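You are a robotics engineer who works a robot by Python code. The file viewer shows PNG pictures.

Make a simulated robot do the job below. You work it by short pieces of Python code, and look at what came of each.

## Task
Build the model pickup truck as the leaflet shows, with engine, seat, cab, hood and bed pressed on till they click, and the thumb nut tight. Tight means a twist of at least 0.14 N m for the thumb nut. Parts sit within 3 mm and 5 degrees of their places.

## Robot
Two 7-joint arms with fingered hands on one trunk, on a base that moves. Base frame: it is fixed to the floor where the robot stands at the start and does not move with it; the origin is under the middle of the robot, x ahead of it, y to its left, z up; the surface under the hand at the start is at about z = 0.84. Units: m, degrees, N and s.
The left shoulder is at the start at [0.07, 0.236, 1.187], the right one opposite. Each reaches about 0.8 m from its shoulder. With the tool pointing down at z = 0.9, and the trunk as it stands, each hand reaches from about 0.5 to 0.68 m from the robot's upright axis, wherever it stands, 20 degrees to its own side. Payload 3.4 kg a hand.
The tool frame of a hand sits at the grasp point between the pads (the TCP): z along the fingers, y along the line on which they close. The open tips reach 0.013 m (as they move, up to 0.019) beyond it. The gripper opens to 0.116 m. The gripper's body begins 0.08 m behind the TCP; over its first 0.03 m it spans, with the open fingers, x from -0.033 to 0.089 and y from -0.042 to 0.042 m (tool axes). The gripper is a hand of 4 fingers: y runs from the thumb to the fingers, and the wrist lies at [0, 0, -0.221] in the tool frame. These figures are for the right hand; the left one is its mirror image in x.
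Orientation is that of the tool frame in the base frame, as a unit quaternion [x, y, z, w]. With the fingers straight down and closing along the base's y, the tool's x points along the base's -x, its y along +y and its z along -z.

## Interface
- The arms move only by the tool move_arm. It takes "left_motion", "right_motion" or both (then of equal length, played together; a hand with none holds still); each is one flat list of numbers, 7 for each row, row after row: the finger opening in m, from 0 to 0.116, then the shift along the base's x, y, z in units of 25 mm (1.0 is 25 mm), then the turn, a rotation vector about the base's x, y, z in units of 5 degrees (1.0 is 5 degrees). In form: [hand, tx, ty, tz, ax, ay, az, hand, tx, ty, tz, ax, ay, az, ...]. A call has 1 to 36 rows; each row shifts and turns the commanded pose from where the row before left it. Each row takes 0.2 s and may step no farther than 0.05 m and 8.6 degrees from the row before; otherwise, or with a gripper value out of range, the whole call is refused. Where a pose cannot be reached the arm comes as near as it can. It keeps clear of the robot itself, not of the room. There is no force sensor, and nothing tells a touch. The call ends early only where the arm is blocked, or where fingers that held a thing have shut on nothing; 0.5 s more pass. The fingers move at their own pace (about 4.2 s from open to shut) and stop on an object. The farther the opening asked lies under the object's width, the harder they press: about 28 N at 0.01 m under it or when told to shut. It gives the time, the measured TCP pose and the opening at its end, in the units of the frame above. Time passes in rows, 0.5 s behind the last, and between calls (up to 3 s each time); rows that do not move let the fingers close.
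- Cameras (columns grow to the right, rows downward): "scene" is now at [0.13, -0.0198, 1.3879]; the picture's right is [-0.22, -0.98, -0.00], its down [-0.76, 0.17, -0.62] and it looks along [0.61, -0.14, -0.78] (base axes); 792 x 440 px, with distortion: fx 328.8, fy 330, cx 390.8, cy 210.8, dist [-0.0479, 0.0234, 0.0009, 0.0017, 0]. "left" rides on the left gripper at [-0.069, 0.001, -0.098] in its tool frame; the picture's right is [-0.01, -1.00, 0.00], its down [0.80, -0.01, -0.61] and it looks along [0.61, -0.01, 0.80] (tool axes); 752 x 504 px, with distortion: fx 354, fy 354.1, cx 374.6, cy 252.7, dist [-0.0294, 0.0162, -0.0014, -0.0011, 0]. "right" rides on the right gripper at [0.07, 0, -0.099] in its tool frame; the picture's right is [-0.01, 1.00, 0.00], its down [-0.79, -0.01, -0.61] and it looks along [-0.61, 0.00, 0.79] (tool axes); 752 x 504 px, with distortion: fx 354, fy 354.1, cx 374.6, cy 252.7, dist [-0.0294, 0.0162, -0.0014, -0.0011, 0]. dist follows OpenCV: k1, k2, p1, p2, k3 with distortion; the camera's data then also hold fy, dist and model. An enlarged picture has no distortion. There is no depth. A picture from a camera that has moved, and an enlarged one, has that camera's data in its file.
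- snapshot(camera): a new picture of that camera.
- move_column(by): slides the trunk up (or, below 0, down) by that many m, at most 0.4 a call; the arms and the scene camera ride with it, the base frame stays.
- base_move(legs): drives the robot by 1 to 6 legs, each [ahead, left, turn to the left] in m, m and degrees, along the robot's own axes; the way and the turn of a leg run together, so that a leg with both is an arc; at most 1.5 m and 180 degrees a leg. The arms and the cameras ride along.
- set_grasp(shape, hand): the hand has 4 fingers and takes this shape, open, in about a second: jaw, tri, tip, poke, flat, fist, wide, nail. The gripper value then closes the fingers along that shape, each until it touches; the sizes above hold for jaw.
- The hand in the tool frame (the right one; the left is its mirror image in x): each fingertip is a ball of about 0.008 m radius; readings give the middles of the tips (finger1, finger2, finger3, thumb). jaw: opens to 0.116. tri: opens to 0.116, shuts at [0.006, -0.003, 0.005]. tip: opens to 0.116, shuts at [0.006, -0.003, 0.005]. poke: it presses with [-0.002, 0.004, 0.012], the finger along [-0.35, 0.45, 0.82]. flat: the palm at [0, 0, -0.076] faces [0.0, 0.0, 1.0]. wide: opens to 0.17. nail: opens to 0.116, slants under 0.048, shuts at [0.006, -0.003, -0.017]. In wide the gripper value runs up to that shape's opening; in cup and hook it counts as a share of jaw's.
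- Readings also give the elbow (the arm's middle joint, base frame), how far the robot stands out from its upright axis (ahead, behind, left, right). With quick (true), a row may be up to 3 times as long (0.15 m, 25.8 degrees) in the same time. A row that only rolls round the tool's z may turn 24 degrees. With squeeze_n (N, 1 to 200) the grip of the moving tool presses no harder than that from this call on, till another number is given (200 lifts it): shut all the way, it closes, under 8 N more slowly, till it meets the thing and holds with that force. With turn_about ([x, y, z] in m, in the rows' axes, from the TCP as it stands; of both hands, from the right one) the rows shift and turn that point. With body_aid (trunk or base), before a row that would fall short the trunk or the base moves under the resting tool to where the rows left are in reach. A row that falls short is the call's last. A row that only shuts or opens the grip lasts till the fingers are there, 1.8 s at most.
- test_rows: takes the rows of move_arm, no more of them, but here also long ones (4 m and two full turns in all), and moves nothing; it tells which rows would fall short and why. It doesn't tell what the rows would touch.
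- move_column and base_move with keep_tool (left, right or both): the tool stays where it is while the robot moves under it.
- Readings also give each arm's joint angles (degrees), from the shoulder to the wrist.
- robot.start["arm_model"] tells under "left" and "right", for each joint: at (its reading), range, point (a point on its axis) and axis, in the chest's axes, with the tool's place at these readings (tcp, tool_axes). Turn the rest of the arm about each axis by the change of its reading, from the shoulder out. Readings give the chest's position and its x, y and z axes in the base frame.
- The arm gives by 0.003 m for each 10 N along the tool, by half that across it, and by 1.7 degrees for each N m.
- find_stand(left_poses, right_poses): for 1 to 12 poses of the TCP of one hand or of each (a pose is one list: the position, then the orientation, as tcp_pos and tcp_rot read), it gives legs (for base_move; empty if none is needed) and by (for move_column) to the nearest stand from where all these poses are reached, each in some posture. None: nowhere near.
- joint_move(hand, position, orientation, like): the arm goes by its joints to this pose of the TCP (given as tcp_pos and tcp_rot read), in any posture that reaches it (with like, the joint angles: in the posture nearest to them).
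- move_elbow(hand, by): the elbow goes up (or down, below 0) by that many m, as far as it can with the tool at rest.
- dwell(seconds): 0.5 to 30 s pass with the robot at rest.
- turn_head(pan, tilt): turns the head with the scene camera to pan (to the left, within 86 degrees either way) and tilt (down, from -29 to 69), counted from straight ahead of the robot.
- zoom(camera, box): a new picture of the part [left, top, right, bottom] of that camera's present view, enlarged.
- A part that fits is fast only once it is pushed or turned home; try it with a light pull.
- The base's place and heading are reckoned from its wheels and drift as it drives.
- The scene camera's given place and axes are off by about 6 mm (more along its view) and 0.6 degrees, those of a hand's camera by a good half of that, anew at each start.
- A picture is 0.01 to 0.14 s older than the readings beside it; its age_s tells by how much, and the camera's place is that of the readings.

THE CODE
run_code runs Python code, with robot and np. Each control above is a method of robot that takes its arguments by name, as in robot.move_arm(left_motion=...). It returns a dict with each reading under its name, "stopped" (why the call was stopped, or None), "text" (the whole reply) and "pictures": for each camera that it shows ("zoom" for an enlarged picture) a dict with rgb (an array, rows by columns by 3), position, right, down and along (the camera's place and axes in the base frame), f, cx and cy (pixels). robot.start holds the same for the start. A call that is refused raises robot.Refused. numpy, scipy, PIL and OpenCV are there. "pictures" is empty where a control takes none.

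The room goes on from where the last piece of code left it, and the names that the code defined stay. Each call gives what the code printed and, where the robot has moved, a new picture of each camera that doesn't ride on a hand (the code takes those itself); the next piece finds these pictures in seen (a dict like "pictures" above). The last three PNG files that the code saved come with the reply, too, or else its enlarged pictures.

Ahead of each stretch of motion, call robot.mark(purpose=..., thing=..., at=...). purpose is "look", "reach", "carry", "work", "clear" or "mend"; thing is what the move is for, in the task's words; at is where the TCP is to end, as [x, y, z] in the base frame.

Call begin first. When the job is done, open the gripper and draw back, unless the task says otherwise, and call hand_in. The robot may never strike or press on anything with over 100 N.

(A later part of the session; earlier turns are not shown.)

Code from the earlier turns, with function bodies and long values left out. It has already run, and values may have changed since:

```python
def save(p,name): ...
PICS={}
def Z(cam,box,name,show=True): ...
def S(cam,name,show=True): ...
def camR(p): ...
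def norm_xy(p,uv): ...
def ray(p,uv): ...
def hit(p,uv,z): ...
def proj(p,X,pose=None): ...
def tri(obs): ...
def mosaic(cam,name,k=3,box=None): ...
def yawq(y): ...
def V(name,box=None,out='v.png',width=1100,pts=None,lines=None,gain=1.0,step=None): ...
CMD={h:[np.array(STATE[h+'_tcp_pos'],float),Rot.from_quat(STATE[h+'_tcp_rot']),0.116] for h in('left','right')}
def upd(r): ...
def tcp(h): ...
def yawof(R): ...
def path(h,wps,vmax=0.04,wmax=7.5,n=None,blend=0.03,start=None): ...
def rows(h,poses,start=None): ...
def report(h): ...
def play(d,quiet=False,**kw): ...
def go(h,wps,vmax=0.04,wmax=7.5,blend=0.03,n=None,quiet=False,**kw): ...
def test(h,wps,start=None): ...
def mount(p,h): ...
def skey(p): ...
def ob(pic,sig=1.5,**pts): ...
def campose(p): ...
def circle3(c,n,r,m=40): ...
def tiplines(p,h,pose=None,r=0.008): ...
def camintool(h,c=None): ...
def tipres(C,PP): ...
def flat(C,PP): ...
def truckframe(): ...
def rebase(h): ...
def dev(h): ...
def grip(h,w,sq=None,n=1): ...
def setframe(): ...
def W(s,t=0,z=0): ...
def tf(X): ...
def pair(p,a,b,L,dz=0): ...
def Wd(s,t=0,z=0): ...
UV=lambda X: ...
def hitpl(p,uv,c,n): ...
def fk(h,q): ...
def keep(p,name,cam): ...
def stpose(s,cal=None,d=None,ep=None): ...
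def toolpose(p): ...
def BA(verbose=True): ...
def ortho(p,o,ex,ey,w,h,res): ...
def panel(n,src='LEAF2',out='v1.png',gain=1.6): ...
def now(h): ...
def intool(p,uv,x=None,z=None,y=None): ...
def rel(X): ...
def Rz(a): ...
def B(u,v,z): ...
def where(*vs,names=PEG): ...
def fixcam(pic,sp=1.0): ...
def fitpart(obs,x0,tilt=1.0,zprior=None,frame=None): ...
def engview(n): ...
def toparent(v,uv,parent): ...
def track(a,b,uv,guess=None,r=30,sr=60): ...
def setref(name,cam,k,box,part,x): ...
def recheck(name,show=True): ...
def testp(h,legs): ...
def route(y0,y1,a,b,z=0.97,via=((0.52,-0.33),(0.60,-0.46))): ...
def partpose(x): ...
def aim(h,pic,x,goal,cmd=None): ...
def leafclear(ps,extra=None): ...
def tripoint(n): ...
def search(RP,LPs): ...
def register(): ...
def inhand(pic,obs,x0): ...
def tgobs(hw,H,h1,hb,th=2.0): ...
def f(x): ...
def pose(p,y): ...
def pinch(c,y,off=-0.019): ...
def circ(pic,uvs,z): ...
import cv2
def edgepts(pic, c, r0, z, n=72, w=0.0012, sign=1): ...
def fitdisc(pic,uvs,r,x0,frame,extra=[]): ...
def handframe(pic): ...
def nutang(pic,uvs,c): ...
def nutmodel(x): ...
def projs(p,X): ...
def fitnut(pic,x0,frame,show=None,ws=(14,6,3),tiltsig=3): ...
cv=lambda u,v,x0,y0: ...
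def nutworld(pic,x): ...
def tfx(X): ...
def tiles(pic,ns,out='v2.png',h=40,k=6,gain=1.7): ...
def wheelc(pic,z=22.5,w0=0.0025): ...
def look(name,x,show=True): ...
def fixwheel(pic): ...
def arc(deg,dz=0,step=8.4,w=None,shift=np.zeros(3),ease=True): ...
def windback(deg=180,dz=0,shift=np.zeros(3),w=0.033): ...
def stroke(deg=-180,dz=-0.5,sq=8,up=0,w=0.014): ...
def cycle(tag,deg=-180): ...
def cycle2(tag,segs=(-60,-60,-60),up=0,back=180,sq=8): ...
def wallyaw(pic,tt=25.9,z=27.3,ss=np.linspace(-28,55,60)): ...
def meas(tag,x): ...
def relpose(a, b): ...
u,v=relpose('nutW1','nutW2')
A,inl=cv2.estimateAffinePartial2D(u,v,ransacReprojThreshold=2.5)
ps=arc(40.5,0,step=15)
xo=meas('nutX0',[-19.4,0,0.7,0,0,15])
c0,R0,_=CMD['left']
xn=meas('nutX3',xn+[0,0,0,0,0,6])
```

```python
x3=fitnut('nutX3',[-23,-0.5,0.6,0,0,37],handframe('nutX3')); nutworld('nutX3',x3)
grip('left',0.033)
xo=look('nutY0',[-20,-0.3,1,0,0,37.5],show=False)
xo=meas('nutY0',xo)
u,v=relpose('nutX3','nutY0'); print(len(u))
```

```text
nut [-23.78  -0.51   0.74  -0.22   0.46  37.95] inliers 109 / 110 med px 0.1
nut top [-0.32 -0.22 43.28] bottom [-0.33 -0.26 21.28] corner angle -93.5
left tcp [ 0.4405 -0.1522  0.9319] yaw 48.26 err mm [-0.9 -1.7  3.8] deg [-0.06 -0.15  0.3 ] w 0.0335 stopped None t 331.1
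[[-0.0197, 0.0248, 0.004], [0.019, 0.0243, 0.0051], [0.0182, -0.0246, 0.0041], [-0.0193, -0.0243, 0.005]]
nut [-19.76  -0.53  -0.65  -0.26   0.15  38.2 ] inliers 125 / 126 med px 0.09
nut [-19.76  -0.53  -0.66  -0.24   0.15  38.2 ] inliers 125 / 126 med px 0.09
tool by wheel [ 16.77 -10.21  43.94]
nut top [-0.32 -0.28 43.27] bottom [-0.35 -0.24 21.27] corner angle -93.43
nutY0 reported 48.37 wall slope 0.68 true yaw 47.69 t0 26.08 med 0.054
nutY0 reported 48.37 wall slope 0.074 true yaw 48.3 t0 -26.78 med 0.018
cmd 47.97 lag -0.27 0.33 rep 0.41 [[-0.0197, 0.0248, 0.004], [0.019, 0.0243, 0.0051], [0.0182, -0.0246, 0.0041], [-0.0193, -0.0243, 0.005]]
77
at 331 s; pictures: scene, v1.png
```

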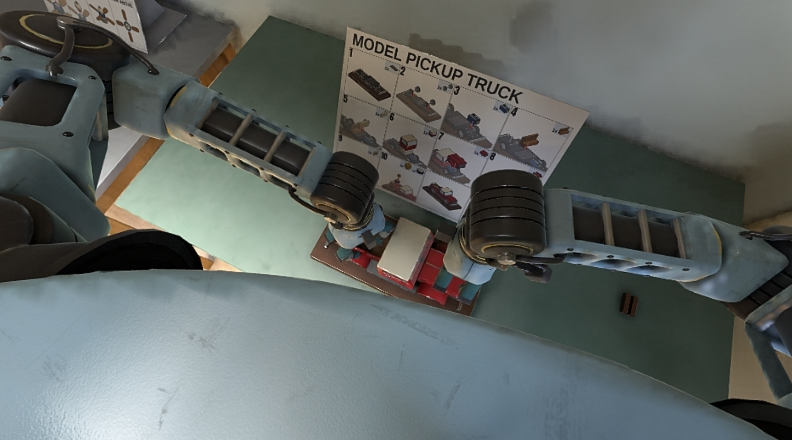

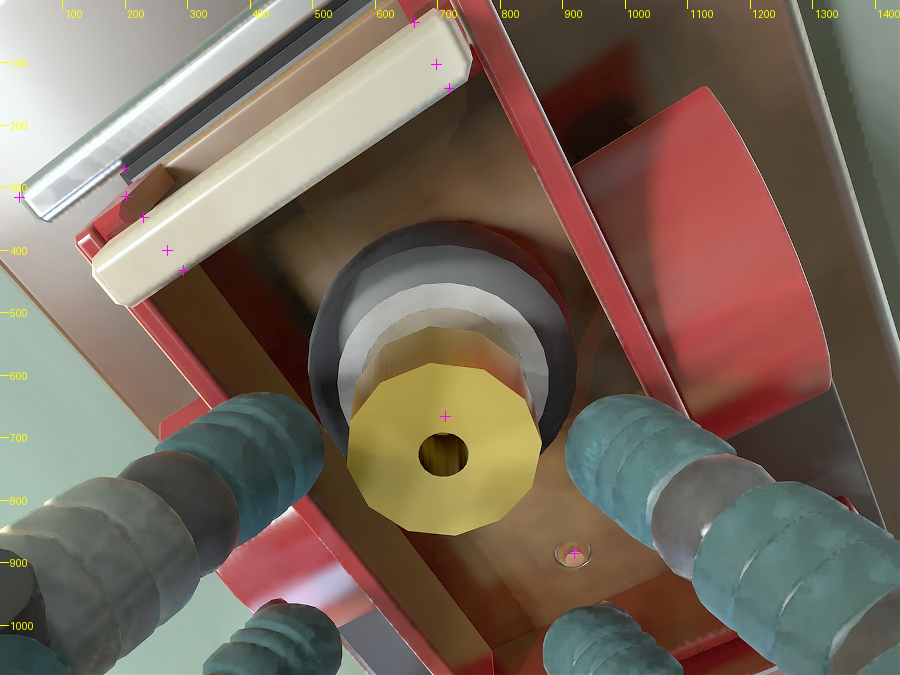

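```python
t,Q=toolpose('nutY0')
robot.mark(purpose='work',thing='thumb nut',at=list(map(float,CMD['left'][0])))
play({'left':arc(17,-0.8,step=8.4,shift=Q@np.array([-0.0007,0.0002,0]))})
xo=meas('nutZ0',[-19,0,0.3,0,0,21])
OFF=np.array([xo[0],-xo[1],0])/1e3
c0,R0,_=CMD['left']
play({'left':[(c0,R0,0.0)]*2},squeeze_n=200)
xn=meas('nutZ1',xo)
play({'left':arc(-11,0,step=5)})
xn=meas('nutZ2',xn+[0,0,0,0,0,6])
```

```text
left tcp [ 0.4448 -0.1549  0.9305] yaw 65.09 err mm [-1.6 -1.8  3.2] deg [-0.06  0.1   0.13] w 0.0335 stopped None t 332.4
nut [-18.99   0.27   0.86  -0.07   0.24  21.28] inliers 128 / 130 med px 0.09
tool by wheel [18.   -5.35 42.46]
nut top [-0.29 -0.23 43.27] bottom [-0.34 -0.24 21.27] corner angle -93.48
nutZ0 reported 65.23 wall slope 0.176 true yaw 65.06 t0 26.12 med 0.018
nutZ0 reported 65.23 wall slope -0.008 true yaw 65.24 t0 -26.76 med 0.015
cmd 64.97 lag 0.09 0.27 rep 0.27 [[-0.0197, 0.0248, 0.004], [0.019, 0.0243, 0.0051], [0.0182, -0.0246, 0.0041], [-0.0193, -0.0243, 0.005]]
left tcp [ 0.4461 -0.1554  0.93  ] yaw 65.35 err mm [-0.3 -2.3  2.7] deg [0.   0.   0.38] w 0.0138 stopped None t 335.0
nut [-19.1   -0.1    1.45   0.02   0.26  20.97] inliers 117 / 122 med px 0.11
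tool by wheel [18.21 -4.95 41.92]
nut top [-0.3  -0.24 43.33] bottom [-0.36 -0.23 21.33] corner angle -93.55
nutZ1 reported 65.47 wall slope 0.356 true yaw 65.12 t0 26.2 med 0.015
nutZ1 reported 65.47 wall slope 0.041 true yaw 65.43 t0 -26.76 med 0.012
cmd 64.97 lag 0.15 0.47 rep 0.51 [[-0.0191, 0.0175, 0.0043], [0.0191, 0.0031, 0.0043], [0.0193, -0.0062, 0.0042], [-0.0195, -0.0172, 0.0027]]
left tcp [ 0.4402 -0.1546  0.9297] yaw 54.51 err mm [-3.1 -3.4  2.4] deg [-0.21  0.41  0.55] w 0.014 stopped None t 336.3
nut [-20.85  -0.23  -0.06  -0.18  -4.89  32.55] inliers 24 / 30 med px 0.21
tool by wheel [19.46 -9.7  42.24]
nut top [ 0.54 -0.91 42.01] bottom [ 2.35 -1.91 20.11] corner angle -92.81
nutZ2 reported 54.51 wall slope 0.298 true yaw 54.22 t0 26.15 med 0.012
nutZ2 reported 54.51 wall slope -0.001 true yaw 54.51 t0 -26.84 med 0.012
cmd 53.97 lag 0.25 0.55 rep 0.55 [[-0.019, 0.0162, 0.0045], [0.0191, 0.0031, 0.0043], [0.0193, -0.0062, 0.0042], [-0.0195, -0.0172, 0.0027]]
at 336 s; pictures: scene, v1.png
```

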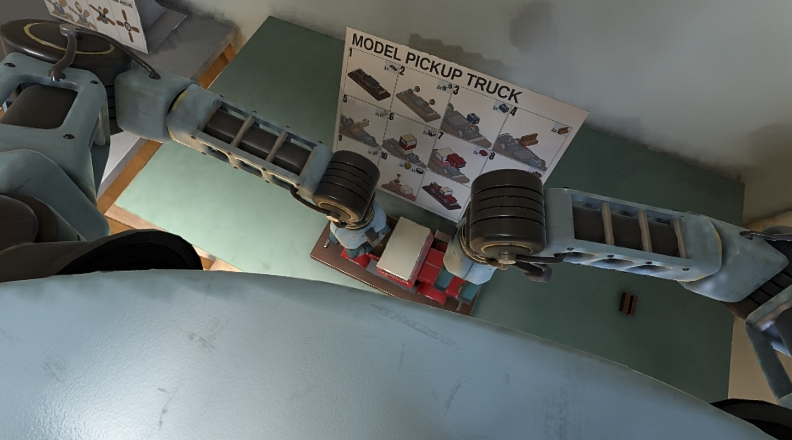

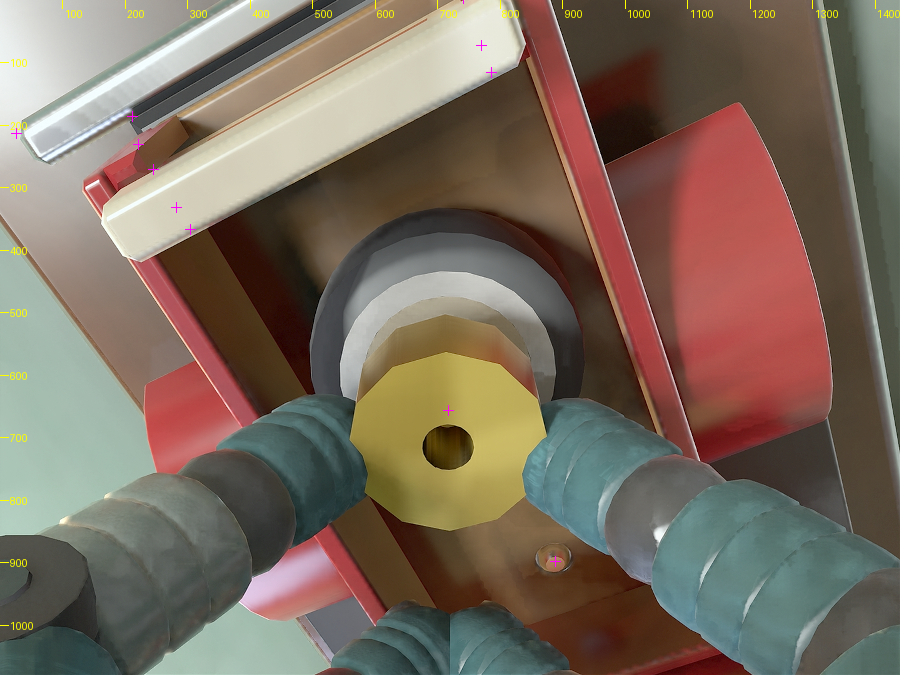

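```python
x3=fitnut('nutZ2',[-21.8,0,1.1,0,0,31.5],handframe('nutZ2')); nutworld('nutZ2',x3)
robot.mark(purpose='clear',thing='thumb nut',at=list(map(float,W(-170,10,130))))
grip('left',0.036)
xo=look('nutZ3',[-19.3,-0.3,0.3,0,0,32],show=False)
xo=meas('nutZ3',xo)
```

```text
nut [-21.92   0.02   1.27   0.09   0.54  32.08] inliers 110 / 112 med px 0.08
nut top [-0.32 -0.22 43.33] bottom [-0.35 -0.23 21.33] corner angle -93.41
left tcp [ 0.4423 -0.1528  0.9296] yaw 54.26 err mm [-1.  -1.6  2.3] deg [-0.15  0.05  0.29] w 0.0367 stopped None t 337.5
[[-0.0186, 0.0268, 0.0047], [0.0182, 0.0262, 0.0055], [0.0182, -0.0255, 0.0045], [-0.0189, -0.0267, 0.0044]]
nut [-18.73  -0.17   0.62  -0.02   0.39  32.19] inliers 121 / 126 med px 0.1
nut [-18.73  -0.17   0.61  -0.02   0.38  32.18] inliers 121 / 126 med px 0.1
tool by wheel [16.63 -8.23 42.78]
nut top [-0.31 -0.24 43.3 ] bottom [-0.35 -0.23 21.3 ] corner angle -93.53
nutZ3 reported 54.3 wall slope 0.029 true yaw 54.27 t0 26.07 med 0.015
nutZ3 reported 54.3 wall slope -0.142 true yaw 54.44 t0 -26.84 med 0.015
cmd 53.97 lag 0.3 0.47 rep 0.33 [[-0.0186, 0.0268, 0.0047], [0.0182, 0.0262, 0.0055], [0.0182, -0.0255, 0.0045], [-0.0189, -0.0267, 0.0044]]
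at 338 s; pictures: scene, v1.png
```

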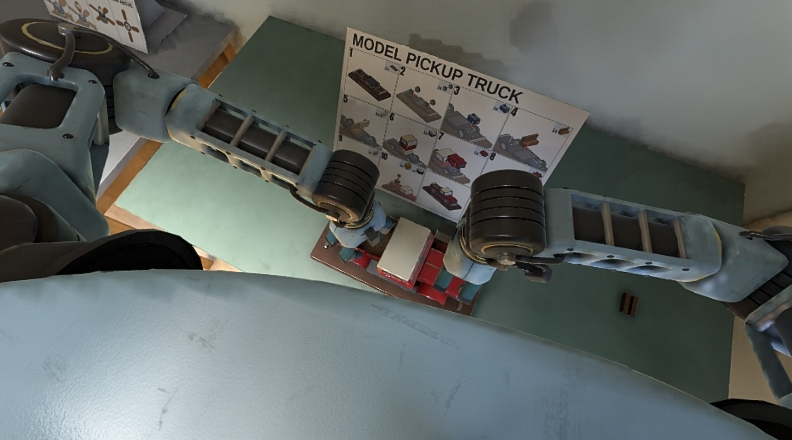

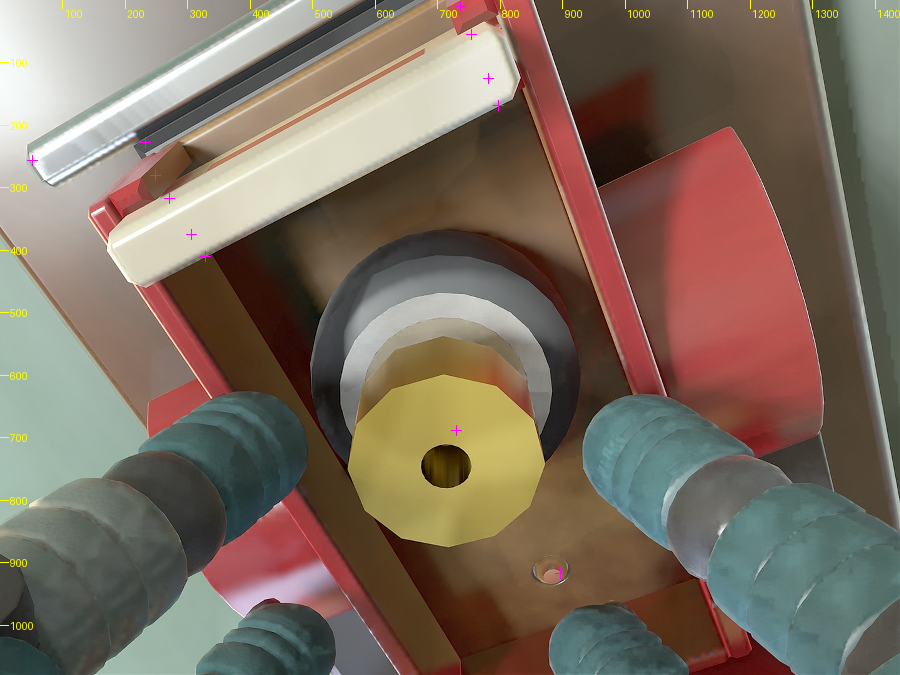

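```python
c0=CMD['left'][0]
robot.mark(purpose='clear',thing='thumb nut',at=list(map(float,W(-170,0,130))))
ps=path('left',[(c0+[0,0,0.05],None,None),(W(-170,0,130),yawq(80),0.07)],0.035,7.5,blend=0.025)
ps=[(c0+[0,0,0.006],CMD['left'][1],CMD['left'][2])]+ps
tx=robot.test_rows(left_motion=rows('left',ps))['text']; assert tx.startswith('every row'),tx
play({'left':ps})
mosaic('scene','fin1',6,[300,170,520,320]); V('fin1',None,'v1.png',1320,gain=1.3)
mosaic('left','fin2',5,[290,270,460,460]); V('fin2',None,'v2.png',850,gain=1.3)
mosaic('right','fin3',4,[240,60,520,440]); V('fin3',None,'v3.png',900,gain=1.3)
```

```text
left tcp [0.481  0.0287 1.0201] yaw 80.18 err mm [-2.4 -1.4  3.1] deg [-0.25 -0.06  0.18] w 0.0694 stopped None t 340.1
at 340 s; pictures: scene, v1.png, v2.png, v3.png
```

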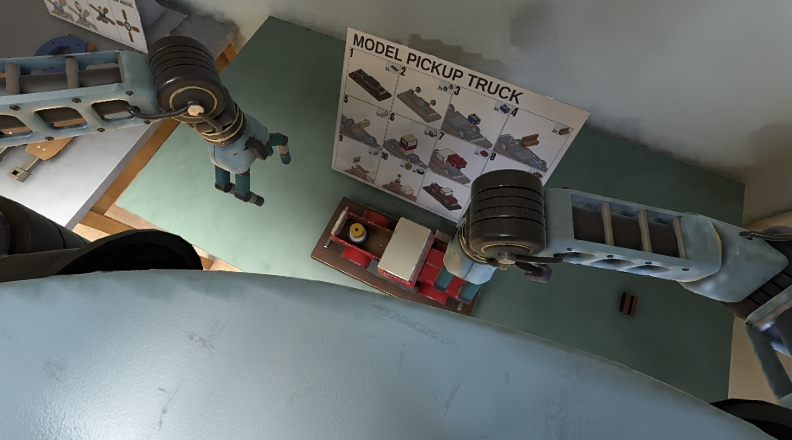

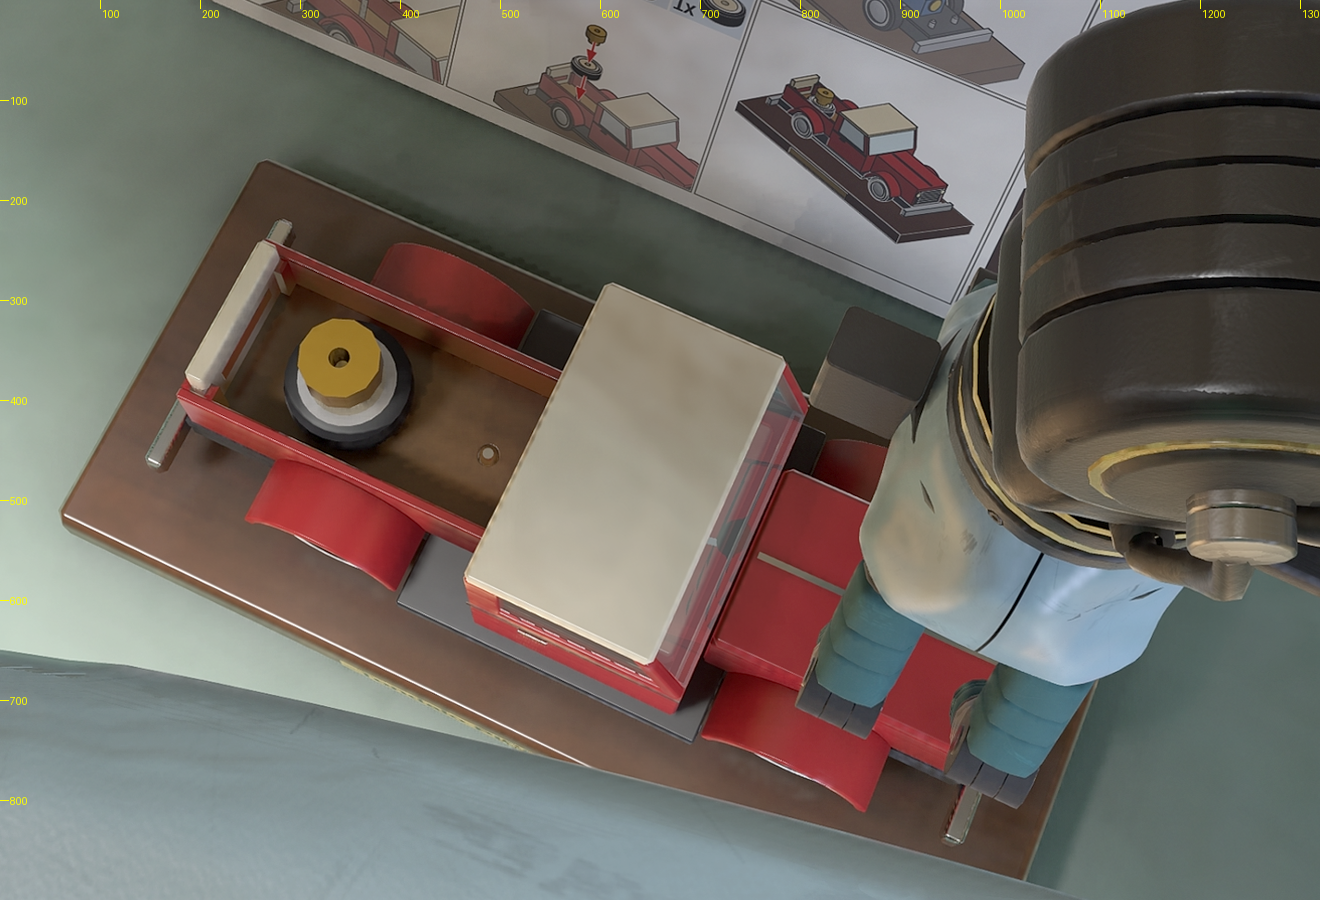

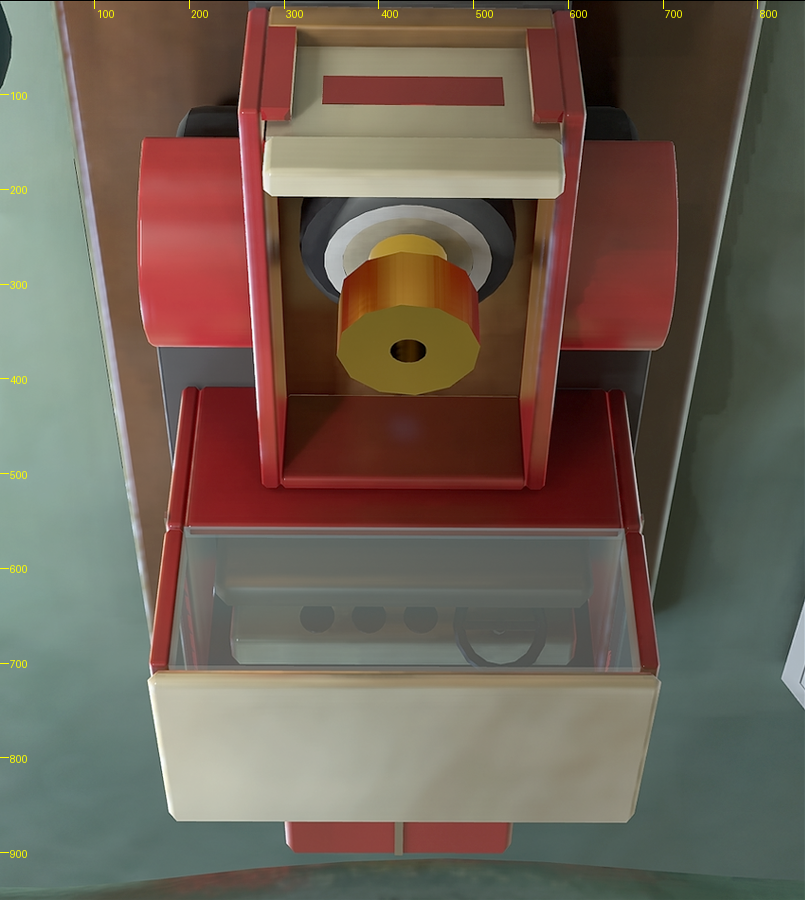

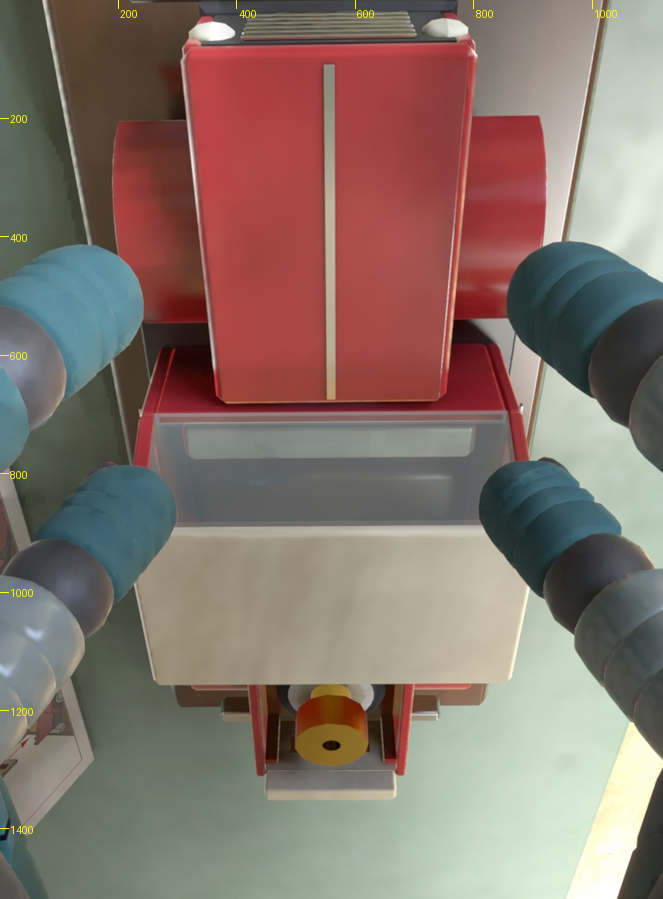

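```python
c,r_,e=circ('v2',[(324,259),(492,259),(408,205),(340,227),(477,228),(335,287),(481,288)],W(0,0,22.5)[2]); print(tfx(c),r_*2e3,e)
for z in (21.5,22.5,23.5):
    X=np.array([hit(PICS['v2'],u,W(0,0,z)[2]) for u in [(370,255),(382,241),(408,234),(434,241),(446,255)]]); print(z,np.round(np.linalg.norm((X-(c+Wd(-0.3,0,0)))[:,:2],axis=1)*1e3,2))
goal=W(420,100,110)
ps=path('right',[(W(260,35,125),None,0.07),(goal,yawq(100),0.07)],0.04,7.5,blend=0.03)
tx=robot.test_rows(right_motion=rows('right',ps))['text']; print(tx[:200],leafclear(ps)); assert tx.startswith('every row') and leafclear(ps).min()>50
robot.mark(purpose='clear',thing='model pickup truck',at=list(map(float,goal)))
play({'right':ps})
mosaic('scene','fin4',5,[290,150,530,330]); V('fin4',None,'v1.png',1200,gain=1.3)
```

```text
[-0.3841  0.4519 22.5   ] 31.869914599062852 [ 0.05 -0.   -0.15  0.15  0.03 -0.12  0.04]
21.5 [7.27 6.68 6.45 6.62 7.22]
22.5 [7.42 7.49 7.57 7.42 7.35]
23.5 [7.75 8.37 8.7  8.29 7.66]
every row is in reach
right fingertips at the last pose, as now bent (base frame): [[0.452, -0.593, 0.992], [0.445, -0.556, 0.992], [0.51, -0.544, 0.994], [0.516, -0.582, 0.992]] [113. 101.  88.  76.  65.  69.  83.  92.]
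right tcp [ 0.4818 -0.5699  0.9983] yaw -260.18 err mm [ 1.7 -1.6  1.3] deg [ 0.32  0.03 -0.18] w 0.069 stopped None t 342.3
at 342 s; pictures: scene, v1.png
```

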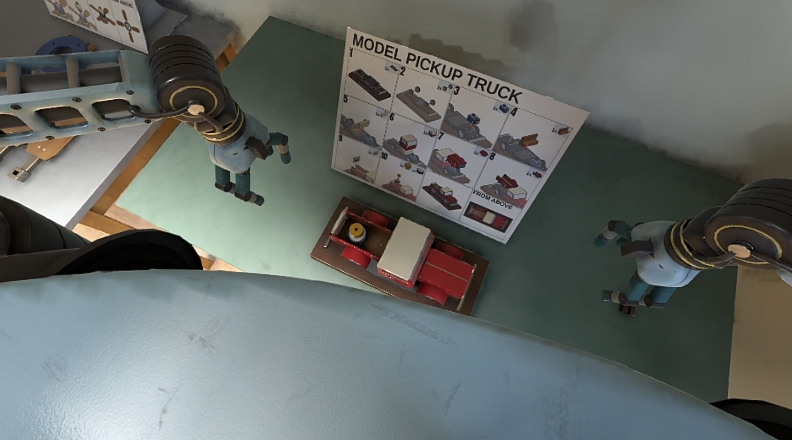

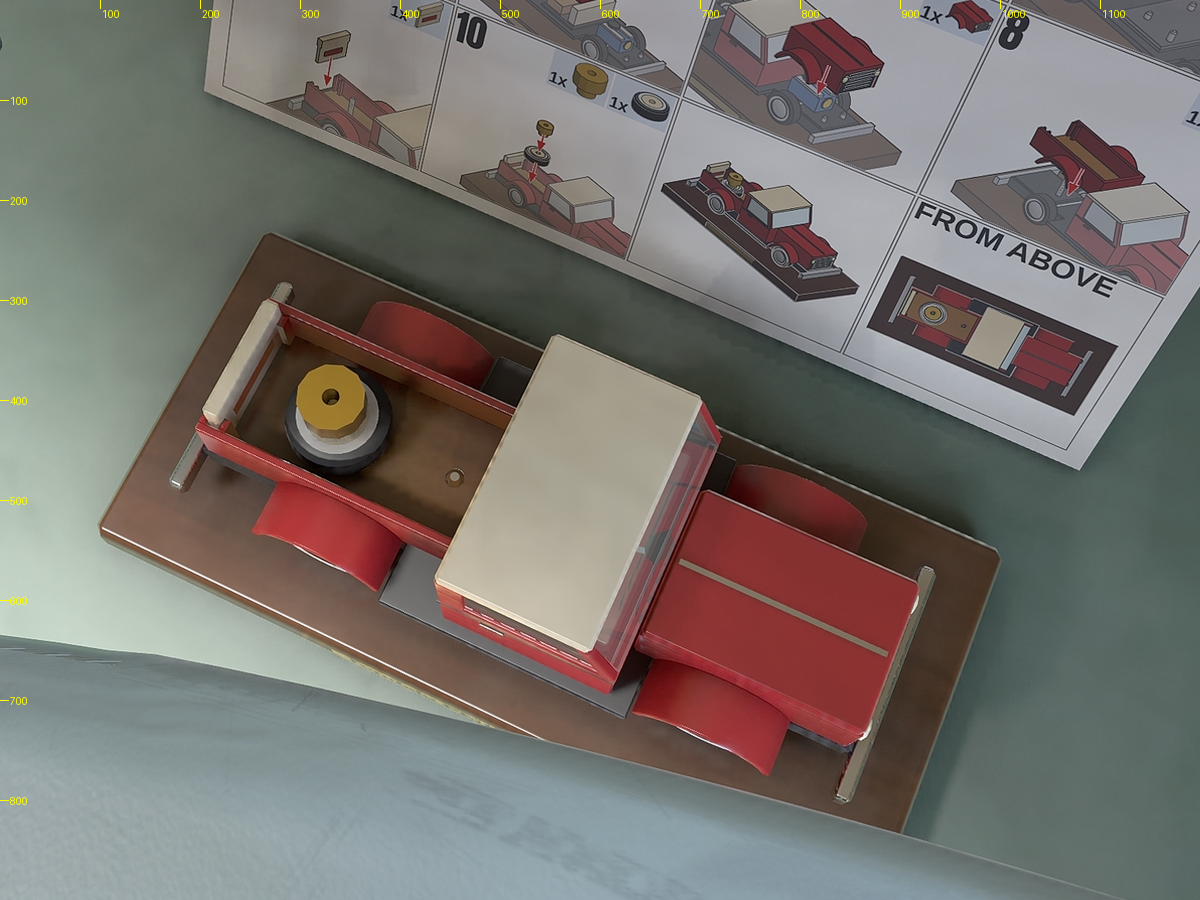

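Request:
hand_in()

```text
Handed in.
```

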